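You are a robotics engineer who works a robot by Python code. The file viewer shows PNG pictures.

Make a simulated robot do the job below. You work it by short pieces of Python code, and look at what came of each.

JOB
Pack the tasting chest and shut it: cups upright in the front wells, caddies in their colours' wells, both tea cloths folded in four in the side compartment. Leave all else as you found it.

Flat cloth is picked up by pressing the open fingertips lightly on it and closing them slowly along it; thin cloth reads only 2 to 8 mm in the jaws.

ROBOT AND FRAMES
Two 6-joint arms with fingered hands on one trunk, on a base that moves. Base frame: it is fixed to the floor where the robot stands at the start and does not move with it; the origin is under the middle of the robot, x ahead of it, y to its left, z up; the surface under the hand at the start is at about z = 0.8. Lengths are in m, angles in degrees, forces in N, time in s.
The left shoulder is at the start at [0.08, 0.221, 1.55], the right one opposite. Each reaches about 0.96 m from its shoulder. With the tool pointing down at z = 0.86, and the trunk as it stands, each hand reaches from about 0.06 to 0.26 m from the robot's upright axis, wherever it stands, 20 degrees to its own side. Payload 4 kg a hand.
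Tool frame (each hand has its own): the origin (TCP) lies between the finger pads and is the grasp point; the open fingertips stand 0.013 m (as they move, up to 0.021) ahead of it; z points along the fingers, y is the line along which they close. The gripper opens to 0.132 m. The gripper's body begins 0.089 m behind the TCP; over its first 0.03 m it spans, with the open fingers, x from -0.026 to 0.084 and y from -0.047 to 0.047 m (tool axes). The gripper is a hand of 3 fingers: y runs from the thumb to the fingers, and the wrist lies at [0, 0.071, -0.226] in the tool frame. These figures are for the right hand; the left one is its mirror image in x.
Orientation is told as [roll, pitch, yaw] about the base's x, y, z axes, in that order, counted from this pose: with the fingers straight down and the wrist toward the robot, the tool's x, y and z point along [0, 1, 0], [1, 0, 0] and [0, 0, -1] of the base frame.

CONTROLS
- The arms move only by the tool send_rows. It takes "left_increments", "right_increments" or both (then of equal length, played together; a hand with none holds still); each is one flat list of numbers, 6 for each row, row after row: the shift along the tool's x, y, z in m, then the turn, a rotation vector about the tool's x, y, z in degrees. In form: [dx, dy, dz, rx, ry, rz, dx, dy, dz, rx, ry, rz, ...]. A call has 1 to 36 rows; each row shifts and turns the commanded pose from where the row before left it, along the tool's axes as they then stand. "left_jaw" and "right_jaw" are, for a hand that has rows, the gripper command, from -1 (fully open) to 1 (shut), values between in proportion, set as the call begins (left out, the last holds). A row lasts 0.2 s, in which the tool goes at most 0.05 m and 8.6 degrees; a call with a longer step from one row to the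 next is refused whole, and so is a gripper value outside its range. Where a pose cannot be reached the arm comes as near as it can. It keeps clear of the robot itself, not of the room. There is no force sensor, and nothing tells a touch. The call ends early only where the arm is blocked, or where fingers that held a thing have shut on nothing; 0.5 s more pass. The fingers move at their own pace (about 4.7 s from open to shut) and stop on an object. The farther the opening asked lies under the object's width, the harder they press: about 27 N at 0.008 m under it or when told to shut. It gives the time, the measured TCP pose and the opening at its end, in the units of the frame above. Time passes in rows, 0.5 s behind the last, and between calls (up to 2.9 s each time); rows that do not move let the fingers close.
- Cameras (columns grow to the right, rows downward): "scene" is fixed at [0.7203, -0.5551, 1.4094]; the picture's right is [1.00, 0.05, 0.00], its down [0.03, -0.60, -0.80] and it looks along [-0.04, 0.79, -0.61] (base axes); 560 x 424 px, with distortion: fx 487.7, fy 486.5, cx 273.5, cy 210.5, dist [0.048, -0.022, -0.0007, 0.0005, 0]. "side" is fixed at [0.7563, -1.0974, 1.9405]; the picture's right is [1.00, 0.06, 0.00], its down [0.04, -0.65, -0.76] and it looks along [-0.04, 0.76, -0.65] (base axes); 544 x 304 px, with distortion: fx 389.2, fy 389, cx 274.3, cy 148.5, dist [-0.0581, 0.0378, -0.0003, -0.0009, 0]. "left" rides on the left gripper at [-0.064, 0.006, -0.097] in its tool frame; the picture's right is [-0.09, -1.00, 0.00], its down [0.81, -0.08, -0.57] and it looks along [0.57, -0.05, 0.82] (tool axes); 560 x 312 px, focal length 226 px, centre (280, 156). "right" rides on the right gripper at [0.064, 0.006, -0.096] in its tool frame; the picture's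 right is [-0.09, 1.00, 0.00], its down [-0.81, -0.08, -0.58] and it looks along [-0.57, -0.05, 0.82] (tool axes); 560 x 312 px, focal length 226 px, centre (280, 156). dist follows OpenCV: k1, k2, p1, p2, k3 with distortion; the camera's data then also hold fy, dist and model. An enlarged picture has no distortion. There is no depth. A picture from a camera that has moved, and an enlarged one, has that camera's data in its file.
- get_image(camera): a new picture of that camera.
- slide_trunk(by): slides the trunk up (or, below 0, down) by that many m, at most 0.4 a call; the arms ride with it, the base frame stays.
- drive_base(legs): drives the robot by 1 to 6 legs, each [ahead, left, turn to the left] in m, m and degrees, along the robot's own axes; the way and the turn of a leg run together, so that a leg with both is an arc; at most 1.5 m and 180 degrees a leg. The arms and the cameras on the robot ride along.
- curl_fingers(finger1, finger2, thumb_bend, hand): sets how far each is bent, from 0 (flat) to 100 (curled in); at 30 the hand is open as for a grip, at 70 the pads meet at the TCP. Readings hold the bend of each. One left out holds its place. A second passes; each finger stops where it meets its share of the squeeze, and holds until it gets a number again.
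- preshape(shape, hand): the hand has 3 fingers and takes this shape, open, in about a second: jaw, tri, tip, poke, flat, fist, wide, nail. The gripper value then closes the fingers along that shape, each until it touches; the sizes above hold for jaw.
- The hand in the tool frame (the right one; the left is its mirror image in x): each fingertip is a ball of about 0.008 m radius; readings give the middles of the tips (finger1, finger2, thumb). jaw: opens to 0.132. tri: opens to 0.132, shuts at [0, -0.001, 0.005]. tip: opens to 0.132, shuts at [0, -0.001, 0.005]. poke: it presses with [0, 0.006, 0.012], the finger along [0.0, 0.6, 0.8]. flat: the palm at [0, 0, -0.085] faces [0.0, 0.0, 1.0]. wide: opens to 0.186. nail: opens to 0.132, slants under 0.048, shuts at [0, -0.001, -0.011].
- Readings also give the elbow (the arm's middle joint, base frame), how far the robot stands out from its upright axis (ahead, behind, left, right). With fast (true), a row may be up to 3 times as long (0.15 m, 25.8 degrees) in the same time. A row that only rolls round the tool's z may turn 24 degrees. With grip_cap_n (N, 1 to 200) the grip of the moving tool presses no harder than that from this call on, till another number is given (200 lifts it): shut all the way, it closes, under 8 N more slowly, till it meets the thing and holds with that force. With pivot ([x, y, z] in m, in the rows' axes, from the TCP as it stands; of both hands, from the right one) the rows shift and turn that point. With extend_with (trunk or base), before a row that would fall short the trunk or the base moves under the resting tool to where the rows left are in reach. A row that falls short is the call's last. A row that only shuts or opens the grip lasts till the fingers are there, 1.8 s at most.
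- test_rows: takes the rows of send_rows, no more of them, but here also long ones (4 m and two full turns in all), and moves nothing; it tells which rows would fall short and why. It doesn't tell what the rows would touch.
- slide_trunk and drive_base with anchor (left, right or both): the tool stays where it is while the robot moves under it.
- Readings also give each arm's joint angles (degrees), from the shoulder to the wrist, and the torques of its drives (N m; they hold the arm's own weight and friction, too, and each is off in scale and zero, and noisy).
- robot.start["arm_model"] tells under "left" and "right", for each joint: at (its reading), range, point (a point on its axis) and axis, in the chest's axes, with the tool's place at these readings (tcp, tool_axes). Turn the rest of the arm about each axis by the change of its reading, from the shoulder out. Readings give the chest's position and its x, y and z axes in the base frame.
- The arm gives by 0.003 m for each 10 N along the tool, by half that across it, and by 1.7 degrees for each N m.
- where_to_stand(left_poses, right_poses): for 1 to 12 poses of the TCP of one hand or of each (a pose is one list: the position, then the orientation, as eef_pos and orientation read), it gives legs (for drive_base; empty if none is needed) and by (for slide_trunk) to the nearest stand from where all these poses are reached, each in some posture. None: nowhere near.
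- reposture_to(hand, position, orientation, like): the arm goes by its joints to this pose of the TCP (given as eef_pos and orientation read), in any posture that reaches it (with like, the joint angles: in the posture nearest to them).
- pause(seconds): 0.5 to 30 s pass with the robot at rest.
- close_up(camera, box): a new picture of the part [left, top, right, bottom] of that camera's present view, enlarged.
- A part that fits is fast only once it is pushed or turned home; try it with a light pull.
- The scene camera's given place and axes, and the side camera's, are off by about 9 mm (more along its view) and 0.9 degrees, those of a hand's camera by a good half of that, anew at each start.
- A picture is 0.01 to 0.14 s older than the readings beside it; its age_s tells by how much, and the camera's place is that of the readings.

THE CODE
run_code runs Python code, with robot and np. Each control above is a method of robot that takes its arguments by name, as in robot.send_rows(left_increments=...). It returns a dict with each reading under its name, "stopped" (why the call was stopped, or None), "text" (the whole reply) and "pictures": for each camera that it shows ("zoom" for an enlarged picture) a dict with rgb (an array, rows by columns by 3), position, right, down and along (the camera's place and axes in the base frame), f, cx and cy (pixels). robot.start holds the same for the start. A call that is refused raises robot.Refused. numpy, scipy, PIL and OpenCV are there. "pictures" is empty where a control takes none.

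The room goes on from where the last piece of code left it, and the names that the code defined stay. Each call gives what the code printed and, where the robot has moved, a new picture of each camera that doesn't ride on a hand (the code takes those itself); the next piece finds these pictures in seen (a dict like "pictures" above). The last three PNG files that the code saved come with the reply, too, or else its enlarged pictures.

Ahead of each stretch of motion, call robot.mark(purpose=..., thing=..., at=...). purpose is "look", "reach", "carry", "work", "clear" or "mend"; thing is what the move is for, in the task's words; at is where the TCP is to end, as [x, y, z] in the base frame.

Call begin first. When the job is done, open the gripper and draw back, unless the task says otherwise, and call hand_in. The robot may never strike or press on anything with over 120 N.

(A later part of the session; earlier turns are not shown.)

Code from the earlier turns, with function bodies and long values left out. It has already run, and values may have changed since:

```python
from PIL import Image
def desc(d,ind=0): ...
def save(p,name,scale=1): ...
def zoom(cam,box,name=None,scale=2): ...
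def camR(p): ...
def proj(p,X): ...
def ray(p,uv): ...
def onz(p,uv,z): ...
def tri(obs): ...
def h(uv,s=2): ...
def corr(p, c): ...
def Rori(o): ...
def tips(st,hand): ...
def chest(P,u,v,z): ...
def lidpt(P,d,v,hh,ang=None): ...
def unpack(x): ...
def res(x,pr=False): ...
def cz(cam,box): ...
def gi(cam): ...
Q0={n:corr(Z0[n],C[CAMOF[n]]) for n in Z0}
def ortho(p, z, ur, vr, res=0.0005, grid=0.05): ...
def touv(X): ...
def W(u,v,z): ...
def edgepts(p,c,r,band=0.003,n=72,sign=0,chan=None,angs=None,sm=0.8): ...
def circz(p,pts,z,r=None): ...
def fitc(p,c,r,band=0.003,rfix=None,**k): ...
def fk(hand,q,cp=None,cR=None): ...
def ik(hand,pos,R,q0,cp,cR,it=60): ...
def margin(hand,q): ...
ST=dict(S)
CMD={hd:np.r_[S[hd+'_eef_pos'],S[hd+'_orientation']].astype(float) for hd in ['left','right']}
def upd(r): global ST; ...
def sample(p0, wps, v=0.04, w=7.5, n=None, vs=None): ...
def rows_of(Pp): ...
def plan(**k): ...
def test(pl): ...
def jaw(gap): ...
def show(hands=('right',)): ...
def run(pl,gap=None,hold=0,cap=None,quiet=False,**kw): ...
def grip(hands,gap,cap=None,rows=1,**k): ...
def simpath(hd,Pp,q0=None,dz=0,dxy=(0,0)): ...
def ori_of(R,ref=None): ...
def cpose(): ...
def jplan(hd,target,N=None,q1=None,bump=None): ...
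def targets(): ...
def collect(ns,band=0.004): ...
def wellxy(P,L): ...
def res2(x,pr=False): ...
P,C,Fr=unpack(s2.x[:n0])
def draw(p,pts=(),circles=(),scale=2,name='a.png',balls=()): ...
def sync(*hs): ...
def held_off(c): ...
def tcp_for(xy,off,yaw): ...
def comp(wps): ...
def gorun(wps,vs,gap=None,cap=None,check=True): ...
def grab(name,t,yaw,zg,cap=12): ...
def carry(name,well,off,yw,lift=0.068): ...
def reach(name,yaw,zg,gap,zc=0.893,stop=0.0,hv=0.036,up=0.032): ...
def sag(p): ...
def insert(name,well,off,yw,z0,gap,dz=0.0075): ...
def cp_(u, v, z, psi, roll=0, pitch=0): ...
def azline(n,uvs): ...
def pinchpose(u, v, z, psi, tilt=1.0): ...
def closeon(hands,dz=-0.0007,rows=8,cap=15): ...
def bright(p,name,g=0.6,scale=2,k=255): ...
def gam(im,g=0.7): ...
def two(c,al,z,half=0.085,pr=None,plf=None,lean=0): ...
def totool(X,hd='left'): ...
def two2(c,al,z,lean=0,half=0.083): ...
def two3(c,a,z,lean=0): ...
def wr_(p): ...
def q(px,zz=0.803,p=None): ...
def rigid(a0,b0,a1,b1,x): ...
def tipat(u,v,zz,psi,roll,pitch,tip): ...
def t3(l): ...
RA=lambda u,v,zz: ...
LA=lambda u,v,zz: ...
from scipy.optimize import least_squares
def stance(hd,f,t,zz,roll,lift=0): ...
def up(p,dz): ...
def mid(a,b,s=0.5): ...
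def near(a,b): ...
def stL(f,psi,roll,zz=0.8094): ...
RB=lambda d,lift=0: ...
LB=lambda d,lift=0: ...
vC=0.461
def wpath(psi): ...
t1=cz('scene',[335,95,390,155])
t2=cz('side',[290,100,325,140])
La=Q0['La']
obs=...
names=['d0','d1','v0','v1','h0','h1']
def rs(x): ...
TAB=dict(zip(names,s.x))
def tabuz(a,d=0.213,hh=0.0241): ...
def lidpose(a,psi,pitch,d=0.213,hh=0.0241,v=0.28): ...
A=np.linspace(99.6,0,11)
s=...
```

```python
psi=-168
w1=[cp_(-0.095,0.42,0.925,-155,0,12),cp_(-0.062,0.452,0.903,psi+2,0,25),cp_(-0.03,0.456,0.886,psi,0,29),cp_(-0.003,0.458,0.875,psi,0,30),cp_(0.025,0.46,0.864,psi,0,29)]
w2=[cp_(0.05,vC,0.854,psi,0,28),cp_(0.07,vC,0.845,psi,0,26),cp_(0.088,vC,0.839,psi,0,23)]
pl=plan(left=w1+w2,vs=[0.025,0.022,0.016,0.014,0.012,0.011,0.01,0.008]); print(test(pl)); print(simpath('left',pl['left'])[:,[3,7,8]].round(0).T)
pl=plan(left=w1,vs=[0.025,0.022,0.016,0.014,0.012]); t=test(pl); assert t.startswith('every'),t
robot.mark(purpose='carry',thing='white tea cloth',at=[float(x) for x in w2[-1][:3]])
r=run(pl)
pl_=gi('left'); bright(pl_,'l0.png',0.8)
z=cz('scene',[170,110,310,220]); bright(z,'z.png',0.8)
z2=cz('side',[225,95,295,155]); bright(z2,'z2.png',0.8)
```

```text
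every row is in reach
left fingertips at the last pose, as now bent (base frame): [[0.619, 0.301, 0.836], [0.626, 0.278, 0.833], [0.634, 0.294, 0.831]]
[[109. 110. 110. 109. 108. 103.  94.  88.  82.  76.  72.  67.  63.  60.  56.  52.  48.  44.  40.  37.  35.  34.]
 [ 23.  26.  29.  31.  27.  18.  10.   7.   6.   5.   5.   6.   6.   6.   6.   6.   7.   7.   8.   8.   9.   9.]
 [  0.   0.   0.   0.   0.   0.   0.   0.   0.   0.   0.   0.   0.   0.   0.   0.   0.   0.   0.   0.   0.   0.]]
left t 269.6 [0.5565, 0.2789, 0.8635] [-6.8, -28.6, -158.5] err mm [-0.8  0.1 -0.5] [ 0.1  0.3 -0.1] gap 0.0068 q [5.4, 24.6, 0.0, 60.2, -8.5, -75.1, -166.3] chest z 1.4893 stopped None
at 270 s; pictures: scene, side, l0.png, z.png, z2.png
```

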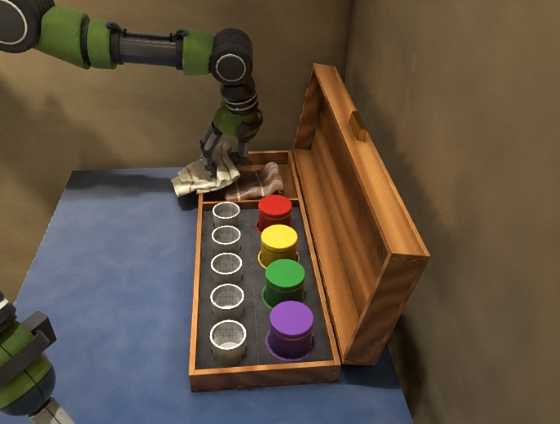

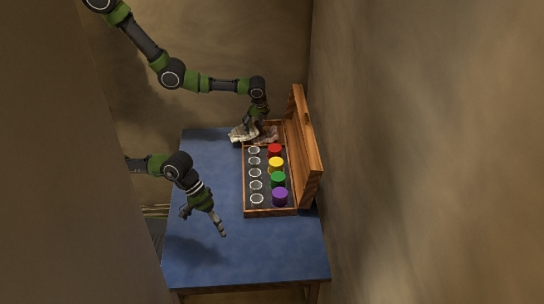

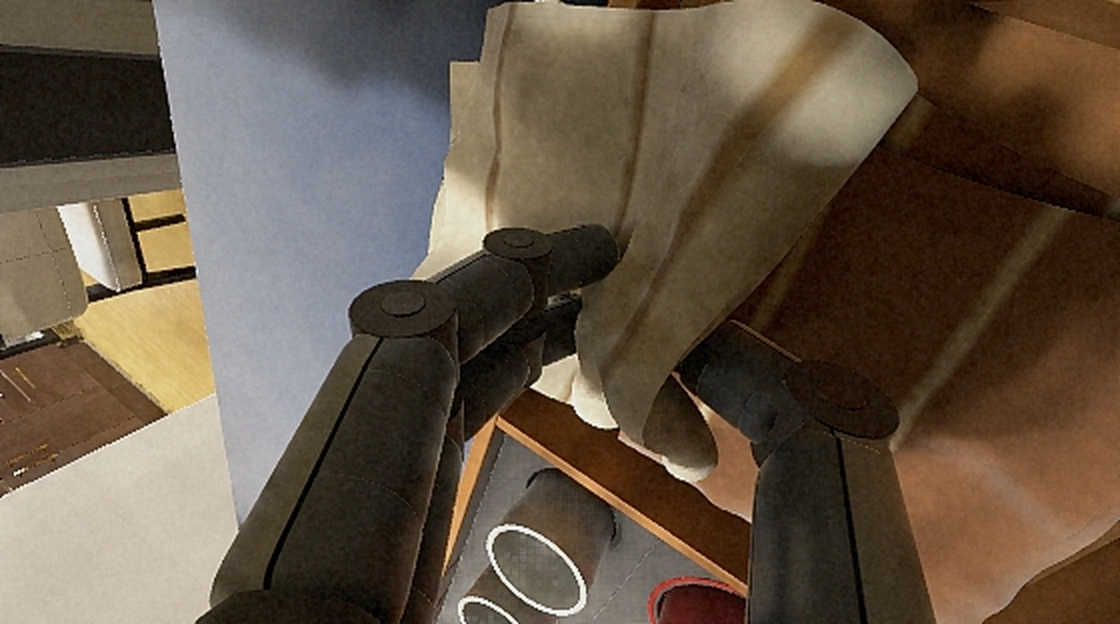

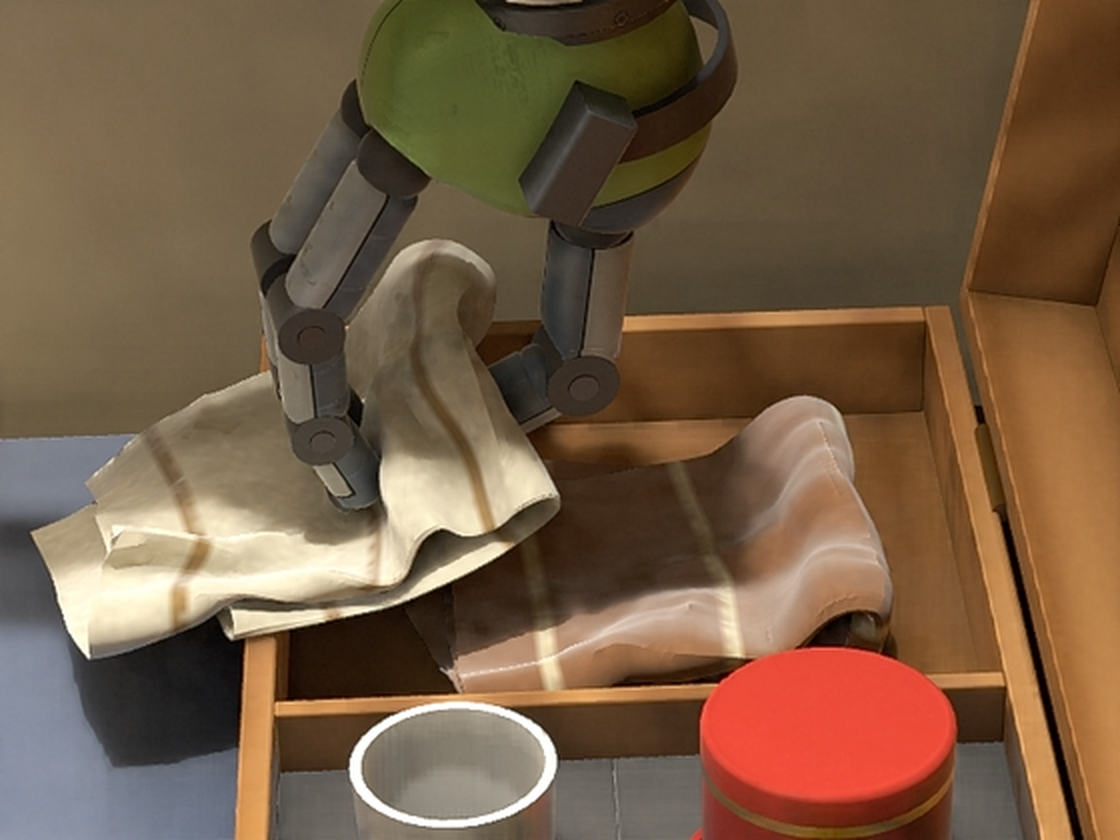

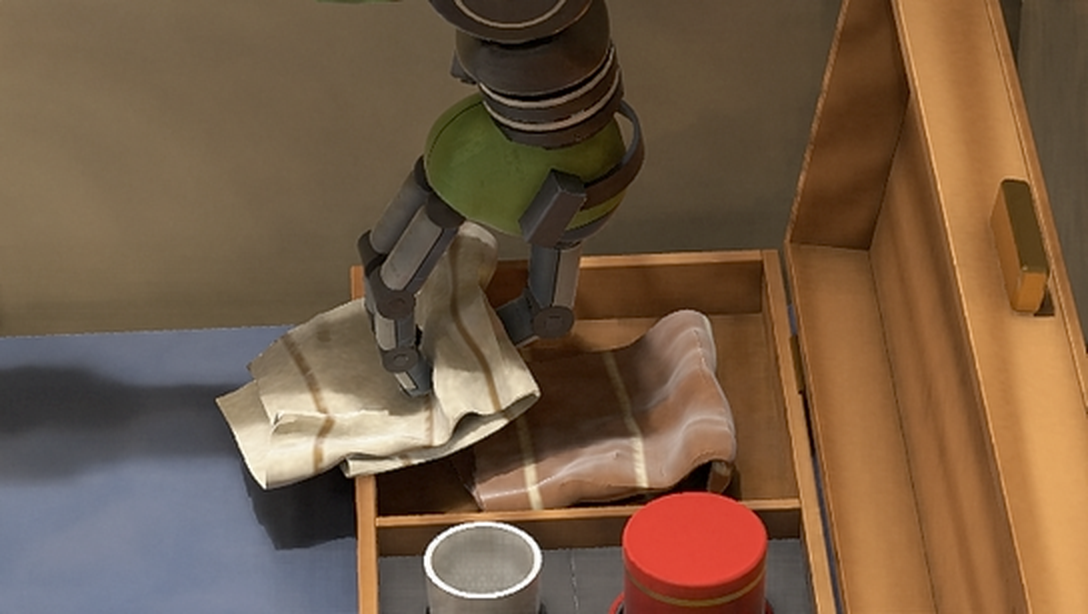

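```python
def moved(p,pose_from,pose_to):
    R0,R1=Rori(pose_from[3:]),Rori(pose_to[3:]); M=R1@R0.T; p2=dict(p)
    p2['position']=np.array(pose_to[:3])+M@(np.array(p['position'])-np.array(pose_from[:3]))
    for k in ('right','down','along'): p2[k]=M@np.array(p[k])
    return p2
cur=np.r_[ST['left_eef_pos'],ST['left_orientation']]; old=np.array([0.4303,0.1415,0.8129,0.3,-0.3,-84.3])
po=moved(pl_,cur,old)
print('pinch',np.round(touv(old[:3]+Rori(old[3:])@np.array([0,-0.0115,0])),4))
for n,px in [('R top',(251,16)),('R bot',(204,76)),('L top',(943,57)),('L bot',(928,110)),('L edge',(820,250)),('R bot edge',(305,300)),('R top edge',(355,245))]: print(n,np.round(q(px,0.805,po),4))
for n,l in [('upper fold corner',[(z,(88,657)),(z2,(262,488))]),('upper inner free corner',[(z,(31,533)),(z2,(216,398)),(pl_,(450,62))]),('upper outer free corner',[(z,(86,484)),(z2,(247,367)),(pl_,(488,8))]),('lower fold corner',[(z,(228,639)),(z2,(346,475))]),('crest fold side',[(z,(559,500)),(z2,(540,395)),(pl_,(700,480))]),('crest free side',[(z,(495,280)),(z2,(496,243)),(pl_,(918,85))])]:
    print(n,t3(l))
z3=cz('scene',[165,160,245,215]); bright(z3,'z3.png',0.8)
```

```text
pinch [-0.1192  0.3528]
R top [-0.1779  0.2726]
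R bot [-0.166   0.2586]
L top [-0.1795  0.4193]
L bot [-0.169   0.4216]
L edge [-0.1325  0.4109]
R bot edge [-0.1071  0.2652]
R top edge [-0.1262  0.2836]
upper fold corner [-0.0414  0.41    0.8309]
upper inner free corner [-0.0637  0.4923  0.816 ]
upper outer free corner [-0.0499  0.5128  0.8178]
lower fold corner [-0.005   0.4125  0.8335]
crest fold side [0.0813 0.4277 0.8619]
crest free side [0.0673 0.5283 0.8703]
at 270 s; pictures: z3.png
```

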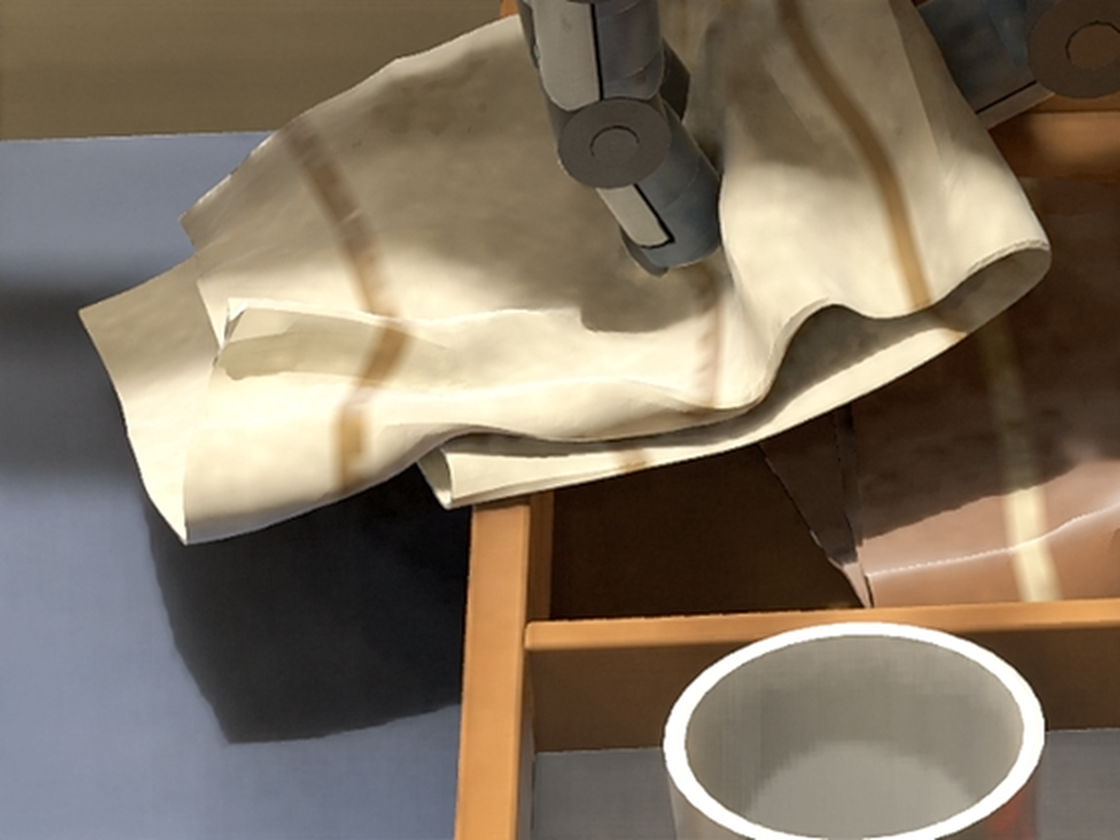

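```python
w2=[cp_(0.05,vC,0.854,psi,0,28),cp_(0.075,vC,0.846,psi,0,25),cp_(0.101,vC-0.001,0.841,psi,0,20)]
pl=plan(left=w2,vs=[0.012,0.011,0.009]); t=test(pl); assert t.startswith('every'),t
print(simpath('left',pl['left'])[:,[3,7,8]].round(0).T)
robot.mark(purpose='carry',thing='white tea cloth',at=[float(x) for x in w2[-1][:3]])
r=run(pl)
pl_=gi('left'); bright(pl_,'l0.png',0.7)
z=cz('scene',[180,120,310,218]); bright(z,'z.png',0.8)
z2=cz('side',[232,102,292,152]); bright(z2,'z2.png',0.8)
```

```text
[[58. 56. 52. 48. 44. 41. 39. 37. 36. 36.]
 [ 6.  6.  6.  7.  7.  8.  8.  9.  9.  9.]
 [ 0.  0.  0.  0.  0.  0.  0.  0.  0.  0.]]
left t 271.9 [0.6324, 0.2894, 0.8408] [-4.5, -19.4, -159.4] err mm [-0.2  0.2 -0.2] [ 0.2 -0.1 -0.1] gap 0.0068 q [5.6, 34.9, 0.0, 40.0, -10.3, -56.1, -162.9] chest z 1.4893 stopped None
at 272 s; pictures: scene, side, l0.png, z.png, z2.png
```

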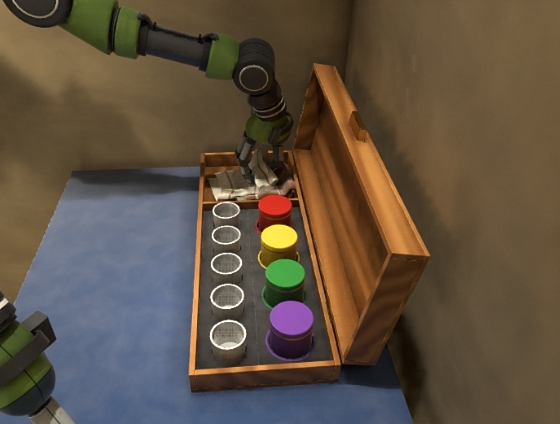

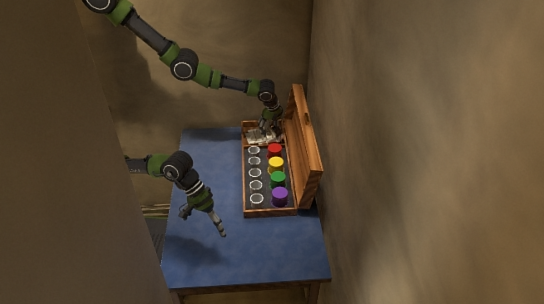

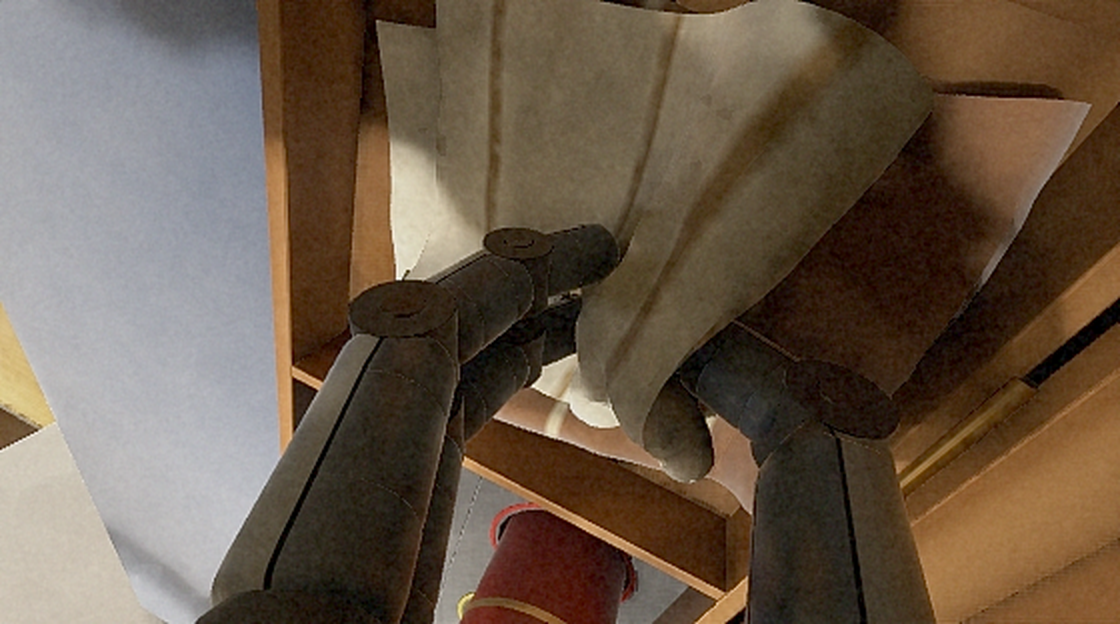

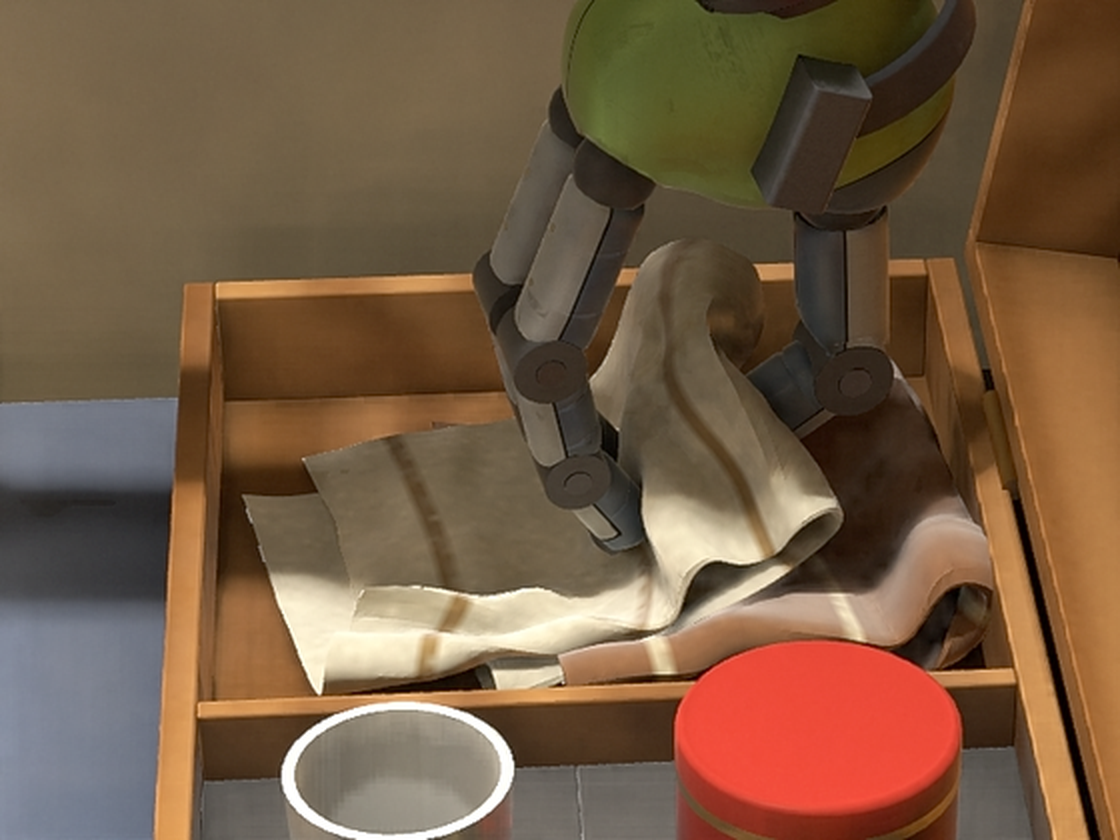

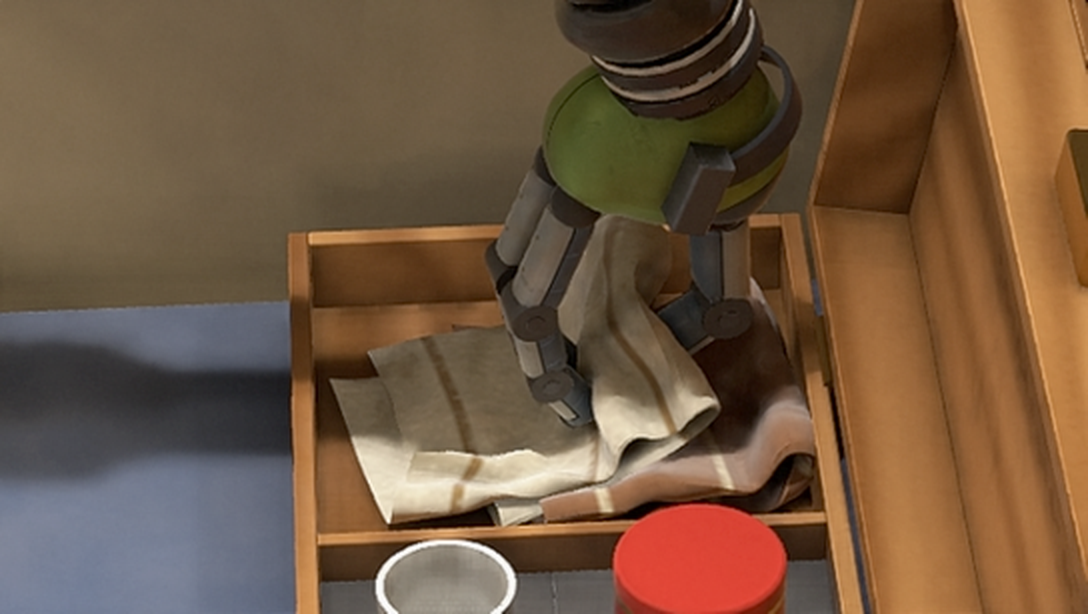

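```python
for n,l in [('upper fold corner',[(z,(319,693)),(z2,(390,523))]),('upper inner free corner',[(z,(244,495)),(z2,(330,379)),(pl_,(376,20))]),('upper outer free corner',[(z,(304,460)),(z2,(368,351))]),('lower fold corner',[(z,(492,686)),(z2,(500,524))]),('crest fold side',[(z,(841,515)),(z2,(719,406)),(pl_,(697,480))]),('crest free side',[(z,(762,290)),(pl_,(933,95))]),('brown far fold',[(z,(895,365)),(pl_,(1090,102))])]:
    print(n,t3(l))
a=ortho(z,0.816,(-0.02,0.22),(0.35,0.58),0.0004,0.025); b=ortho(pl_,0.816,(-0.02,0.22),(0.35,0.58),0.0004,0.025)
Image.fromarray(np.hstack([gam(a),gam(b,0.55)])).save('a.png')
```

```text
upper fold corner [0.0338 0.4041 0.8198]
upper inner free corner [0.0139 0.5009 0.8114]
upper outer free corner [0.0285 0.5293 0.8023]
lower fold corner [0.0735 0.3807 0.8368]
crest fold side [0.1566 0.4276 0.8484]
crest free side [0.1469 0.5283 0.849 ]
brown far fold [0.1822 0.5381 0.819 ]
at 272 s; pictures: a.png
```

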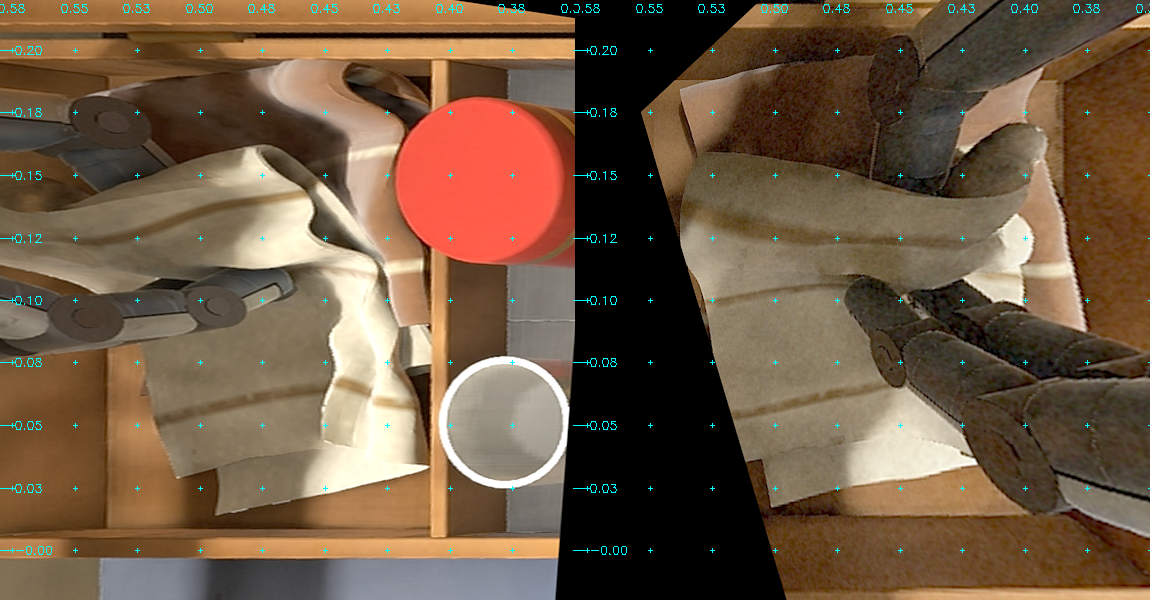

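```python
z3=cz('scene',[222,180,262,210]); bright(z3,'z3.png',0.6)
z4=cz('scene',[255,170,301,205]); bright(z4,'z4.png',0.6)
z5=cz('left',[220,170,400,270]); bright(z5,'z5.png',0.6)
```

```text
at 272 s; pictures: z3.png, z4.png, z5.png
```

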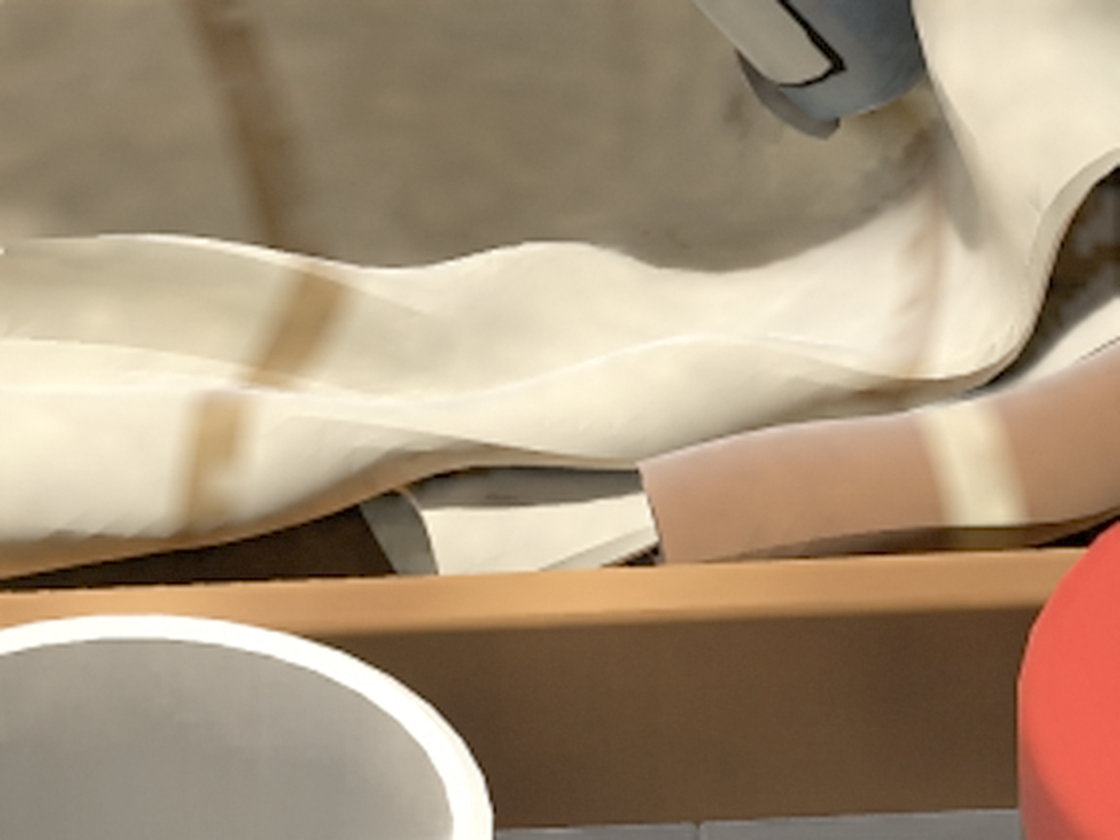

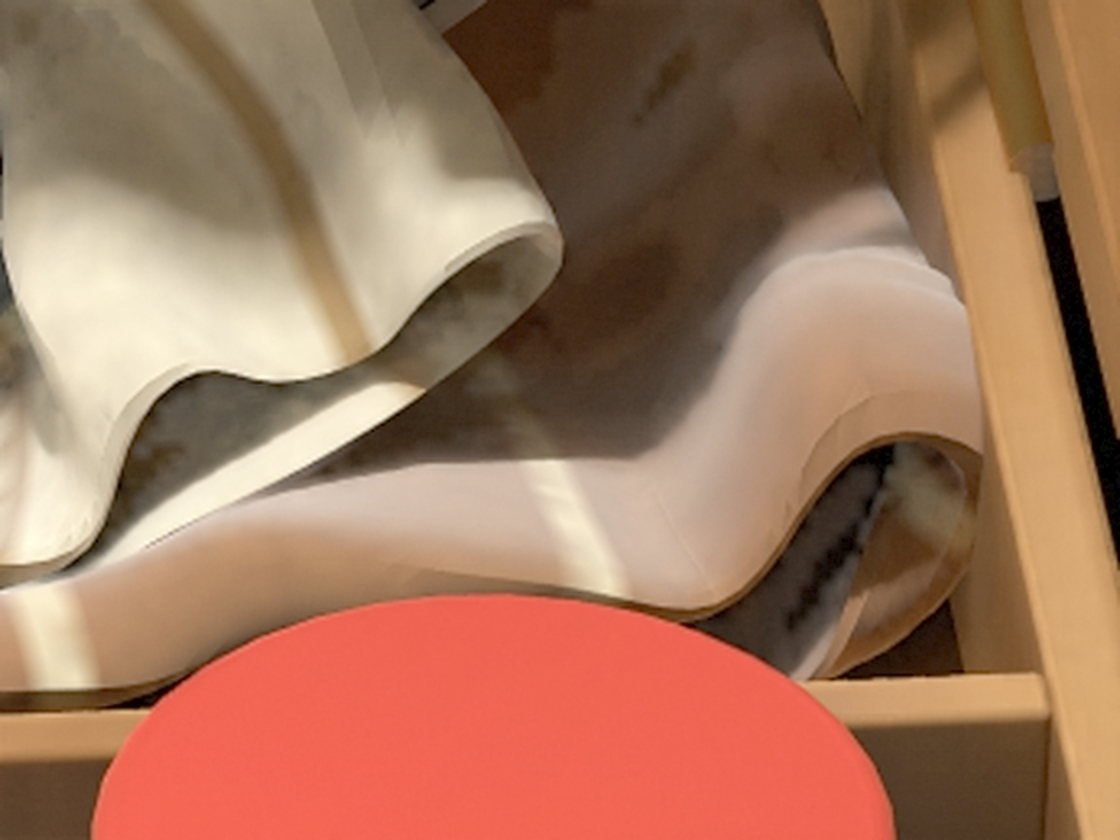

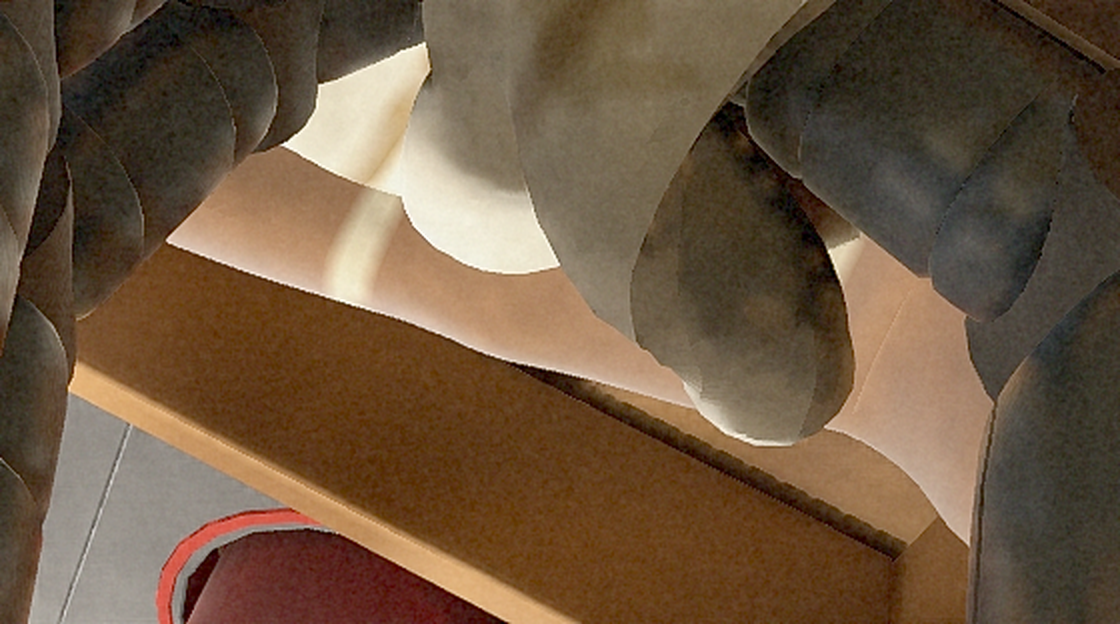

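```python
Rc=Rori(cur[3:]); cur=np.r_[ST['left_eef_pos'],ST['left_orientation']]; Rc=Rori(cur[3:])
def tool_pt(px,x0):
    uv=h(np.array(px,float)); d=np.array(pl_['along'])+np.array(pl_['right'])*(uv[0]-pl_['cx'])/pl_['f']+np.array(pl_['down'])*(uv[1]-pl_['cy'])/pl_['f']
    o=Rc.T@(np.array(pl_['position'])-cur[:3]); d=Rc.T@d; return (o+d*(x0-o[0])/d[0]).round(4)
for g,a,b in [(0.0927,(292,234),(188,333)),(0.0725,(325,234),(210,320)),(0.054,(356,234),(238,315)),(0.031,(401,234),(282,308)),('shut',(517,242),(403,303))]:
    print(g,tool_pt(a,-0.022),tool_pt(b,-0.023))
print('thumb knuckle',tool_pt((908,425),-0.012),tool_pt((853,402),-0.012))
```

```text
0.0927 [-0.022   0.0563 -0.0218] [-0.023   0.0542 -0.0549]
0.0725 [-0.022   0.0505 -0.0206] [-0.023   0.0532 -0.0518]
0.054 [-0.022   0.0448 -0.0194] [-0.023   0.0503 -0.0502]
0.031 [-0.022   0.0364 -0.0177] [-0.023   0.0454 -0.0477]
shut [-0.022   0.0125 -0.0166] [-0.023   0.0286 -0.0438]
thumb knuckle [-0.012  -0.0566 -0.0522] [-0.012  -0.0495 -0.0476]
at 272 s; pictures: none, as the robot has not moved
```

```python
Pe=cp_(0.089,0.461,0.839,-170,0,17)
pl=plan(left=[Pe],n=3); t=test(pl); assert t.startswith('every'),t
robot.mark(purpose='carry',thing='white tea cloth',at=[float(x) for x in Pe[:3]])
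r=run(pl)
robot.mark(purpose='work',thing='white tea cloth',at=[float(x) for x in Pe[:3]])
r=upd(robot.curl_fingers(finger1=36,finger2=36,thumb_bend=62,hand='left')); show(['left']); print(ST['left_fingertips'],ST['left_bend'],r['stopped'])
pl_=gi('left'); bright(pl_,'l0.png',0.7)
z=cz('scene',[180,120,310,218]); bright(z,'z.png',0.8)
a=ortho(z,0.816,(-0.02,0.22),(0.35,0.58),0.0004,0.025); b=ortho(pl_,0.816,(-0.02,0.22),(0.35,0.58),0.0004,0.025)
Image.fromarray(np.hstack([gam(a),gam(b,0.55)])).save('a.png')
```

```text
left t 273.0 [0.6206, 0.2888, 0.8391] [-3.1, -16.7, -161.8] err mm [0.  0.2 0.1] [ 0.1 -0.  -0.1] gap 0.0068 q [5.9, 28.6, 0.0, 50.5, -8.6, -56.9, -165.9] chest z 1.4893 stopped None
left t 274.4 [0.6206, 0.2887, 0.8392] [-3.1, -16.7, -161.8] err mm [0.  0.1 0.2] [ 0.1 -0.  -0.1] gap 0.0487 q [5.9, 28.6, 0.0, 50.6, -8.5, -56.9, -165.9] chest z 1.4893 stopped None
[[-0.0128, 0.0399, 0.0113], [0.0125, 0.0398, 0.0108], [0.0007, -0.0227, 0.0037]] [49.0, 50.0, 62.0] None
at 274 s; pictures: scene, side, l0.png, z.png, a.png
```

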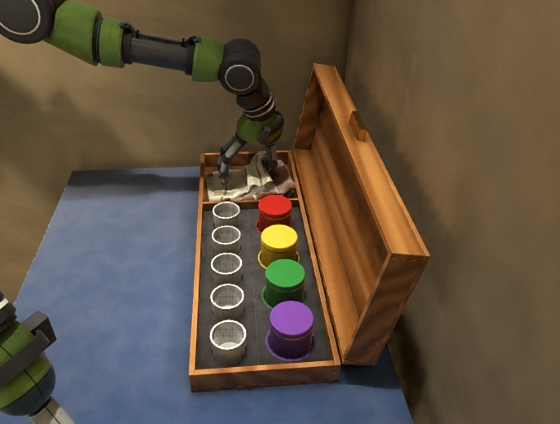

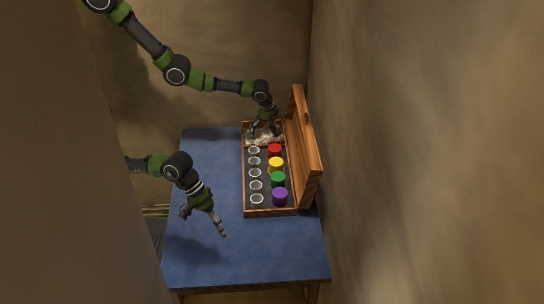

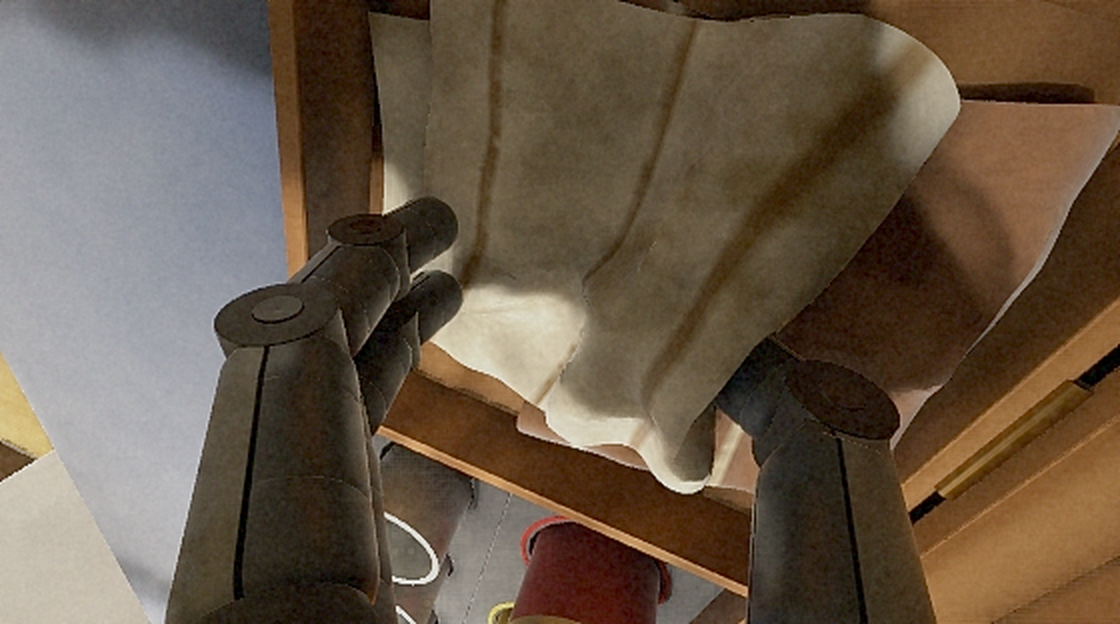

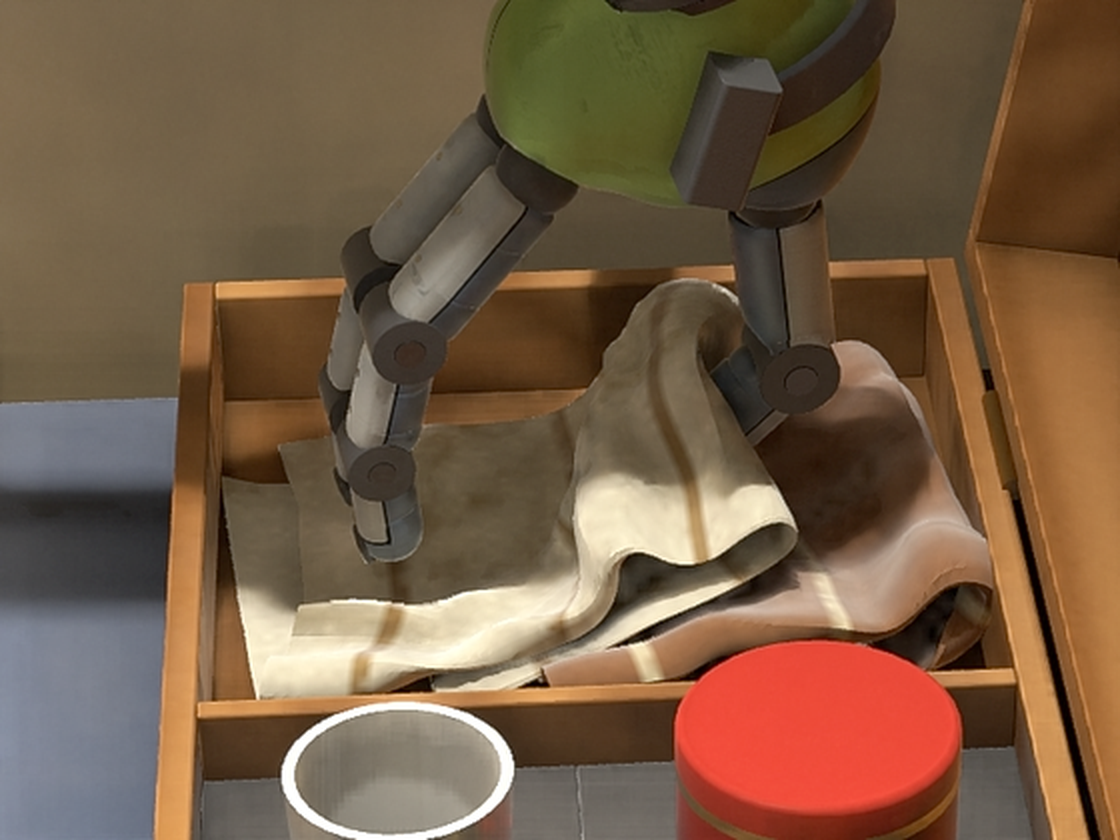

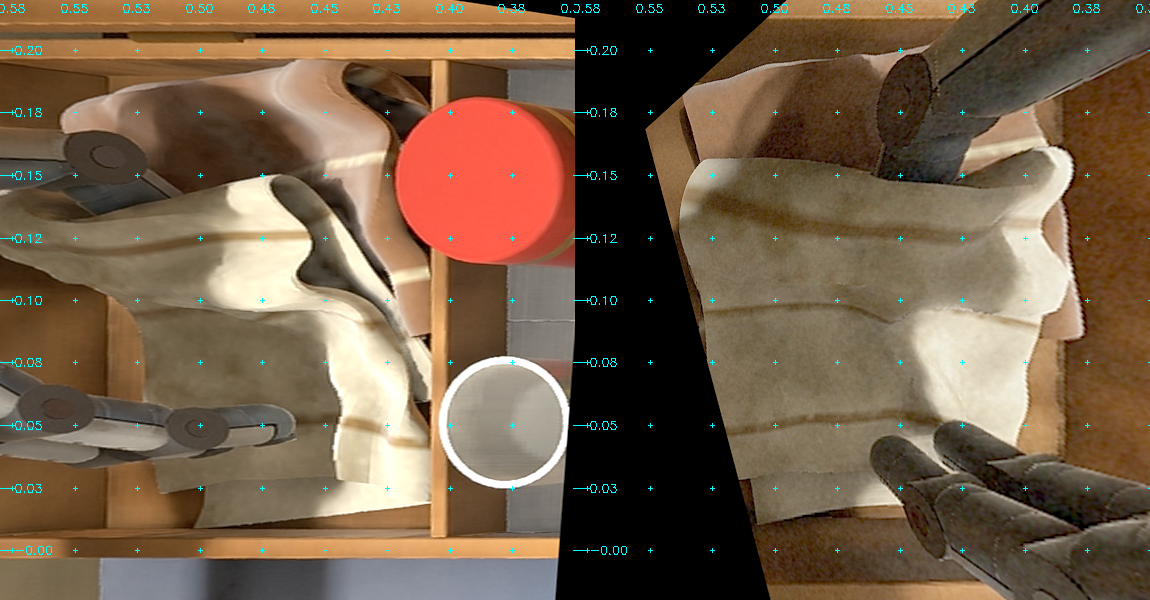

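```python
thT=np.array([0.0007,-0.0227,0.0037]); X=CMD['left'][:3]+Rori(CMD['left'][3:])@thT; print(np.round(touv(X),4),X[2])
Ph=tipat(0.111,0.465,0.829,-173,0,4,thT)
pl=plan(left=[Ph],n=4); t=test(pl); assert t.startswith('every'),t
r=run(pl); print(ST['left_fingertips'],ST['left_bend'])
def tipsuv(hd='left'):
    c=np.r_[ST[hd+'_eef_pos'],ST[hd+'_orientation']]
    return np.array([np.r_[touv(X),X[2]] for X in [c[:3]+Rori(c[3:])@np.array(t) for t in ST[hd+'_fingertips']]]).round(4)
print(tipsuv())
pl_=gi('left'); bright(pl_,'l0.png',0.7)
z=cz('scene',[180,120,310,218]); bright(z,'z.png',0.8)
```

```text
[0.1094 0.4643] 0.828890124313636
left t 275.7 [0.62, 0.2905, 0.8349] [-0.5, -4.2, -165.1] err mm [-0.   0.1  0.6] [-0.   0.2  0. ] gap 0.0719 q [6.3, 18.4, 0.0, 64.6, -7.3, -47.7, -168.4] chest z 1.4893 stopped None
[[-0.0124, 0.0644, 0.0047], [0.0127, 0.0638, 0.0057], [0.0007, -0.0227, 0.0037]] [36.0, 36.0, 62.0]
[[0.0231 0.4674 0.835 ]
 [0.0267 0.4426 0.8338]
 [0.111  0.4651 0.8295]]
at 276 s; pictures: scene, side, l0.png, z.png
```

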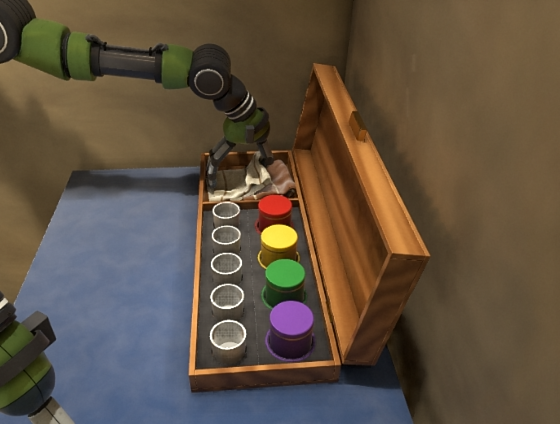

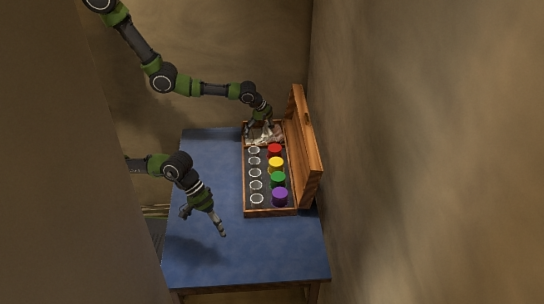

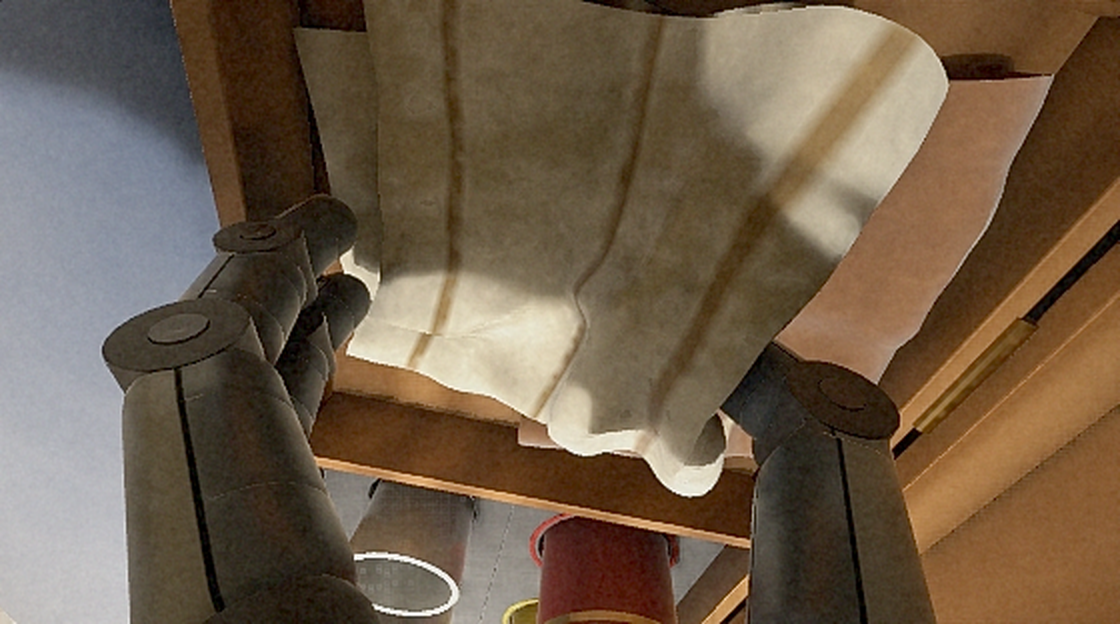

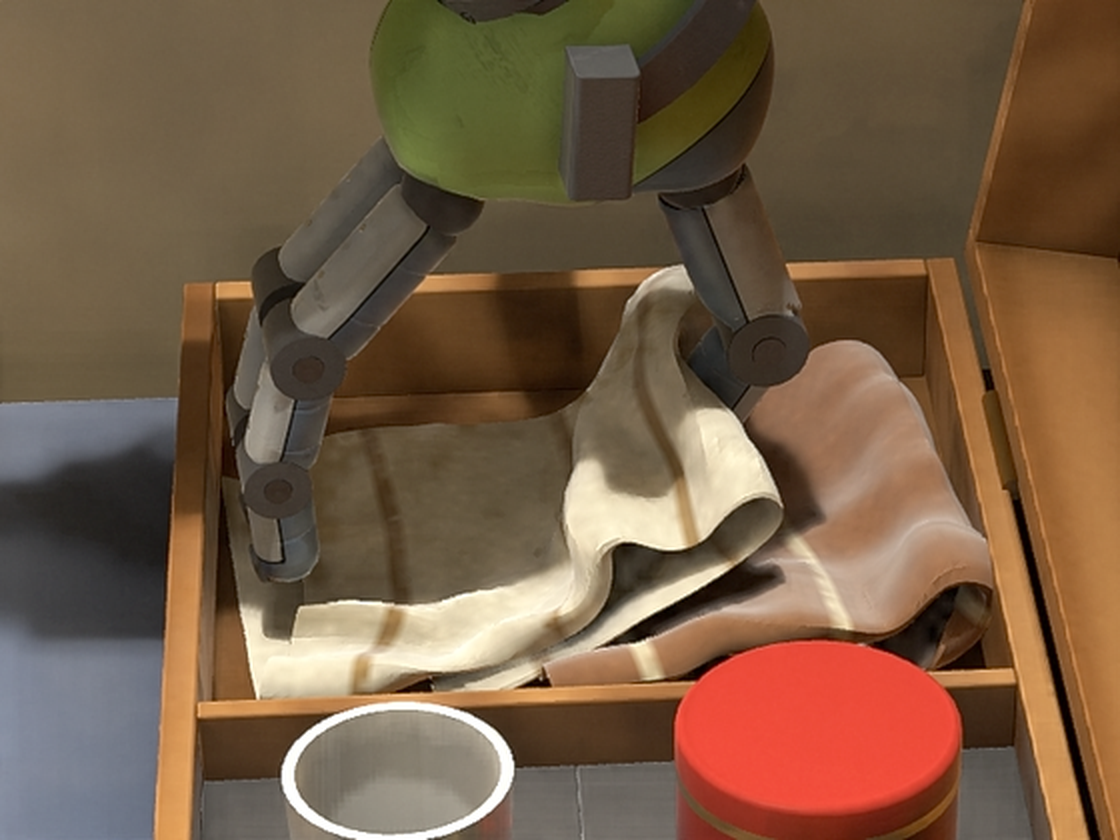

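```python
Pd=tipat(0.1115,0.466,0.8208,-173,0,-3.6,thT)
for t_ in ST['left_fingertips']:
    X=Pd[:3]+Rori(Pd[3:])@np.array(t_); print(np.round(touv(X),4),round(X[2],4))
c=CMD['left'].copy(); Pd=near(c,Pd)
P_=np.array([c,mid(c,Pd,0.45),mid(c,Pd,0.8),Pd]); t=test({'left':P_}); assert t.startswith('every'),t
r=run({'left':P_}); print(tipsuv())
pl_=gi('left'); bright(pl_,'l0.png',0.7)
```

```text
[0.0237 0.4684] 0.8143
[0.0274 0.4435] 0.8135
[0.1115 0.466 ] 0.8208
left t 276.9 [0.6202, 0.2912, 0.8254] [0.3, 3.3, -165.1] err mm [ 0.3 -0.2  2.3] [0.1 0.3 0. ] gap 0.0728 q [6.3, 14.0, 0.0, 67.7, -9.0, -38.9, -166.5] chest z 1.4894 stopped None
[[0.0231 0.4675 0.8165]
 [0.0263 0.4444 0.8167]
 [0.1118 0.4657 0.823 ]]
at 277 s; pictures: scene, side, l0.png
```

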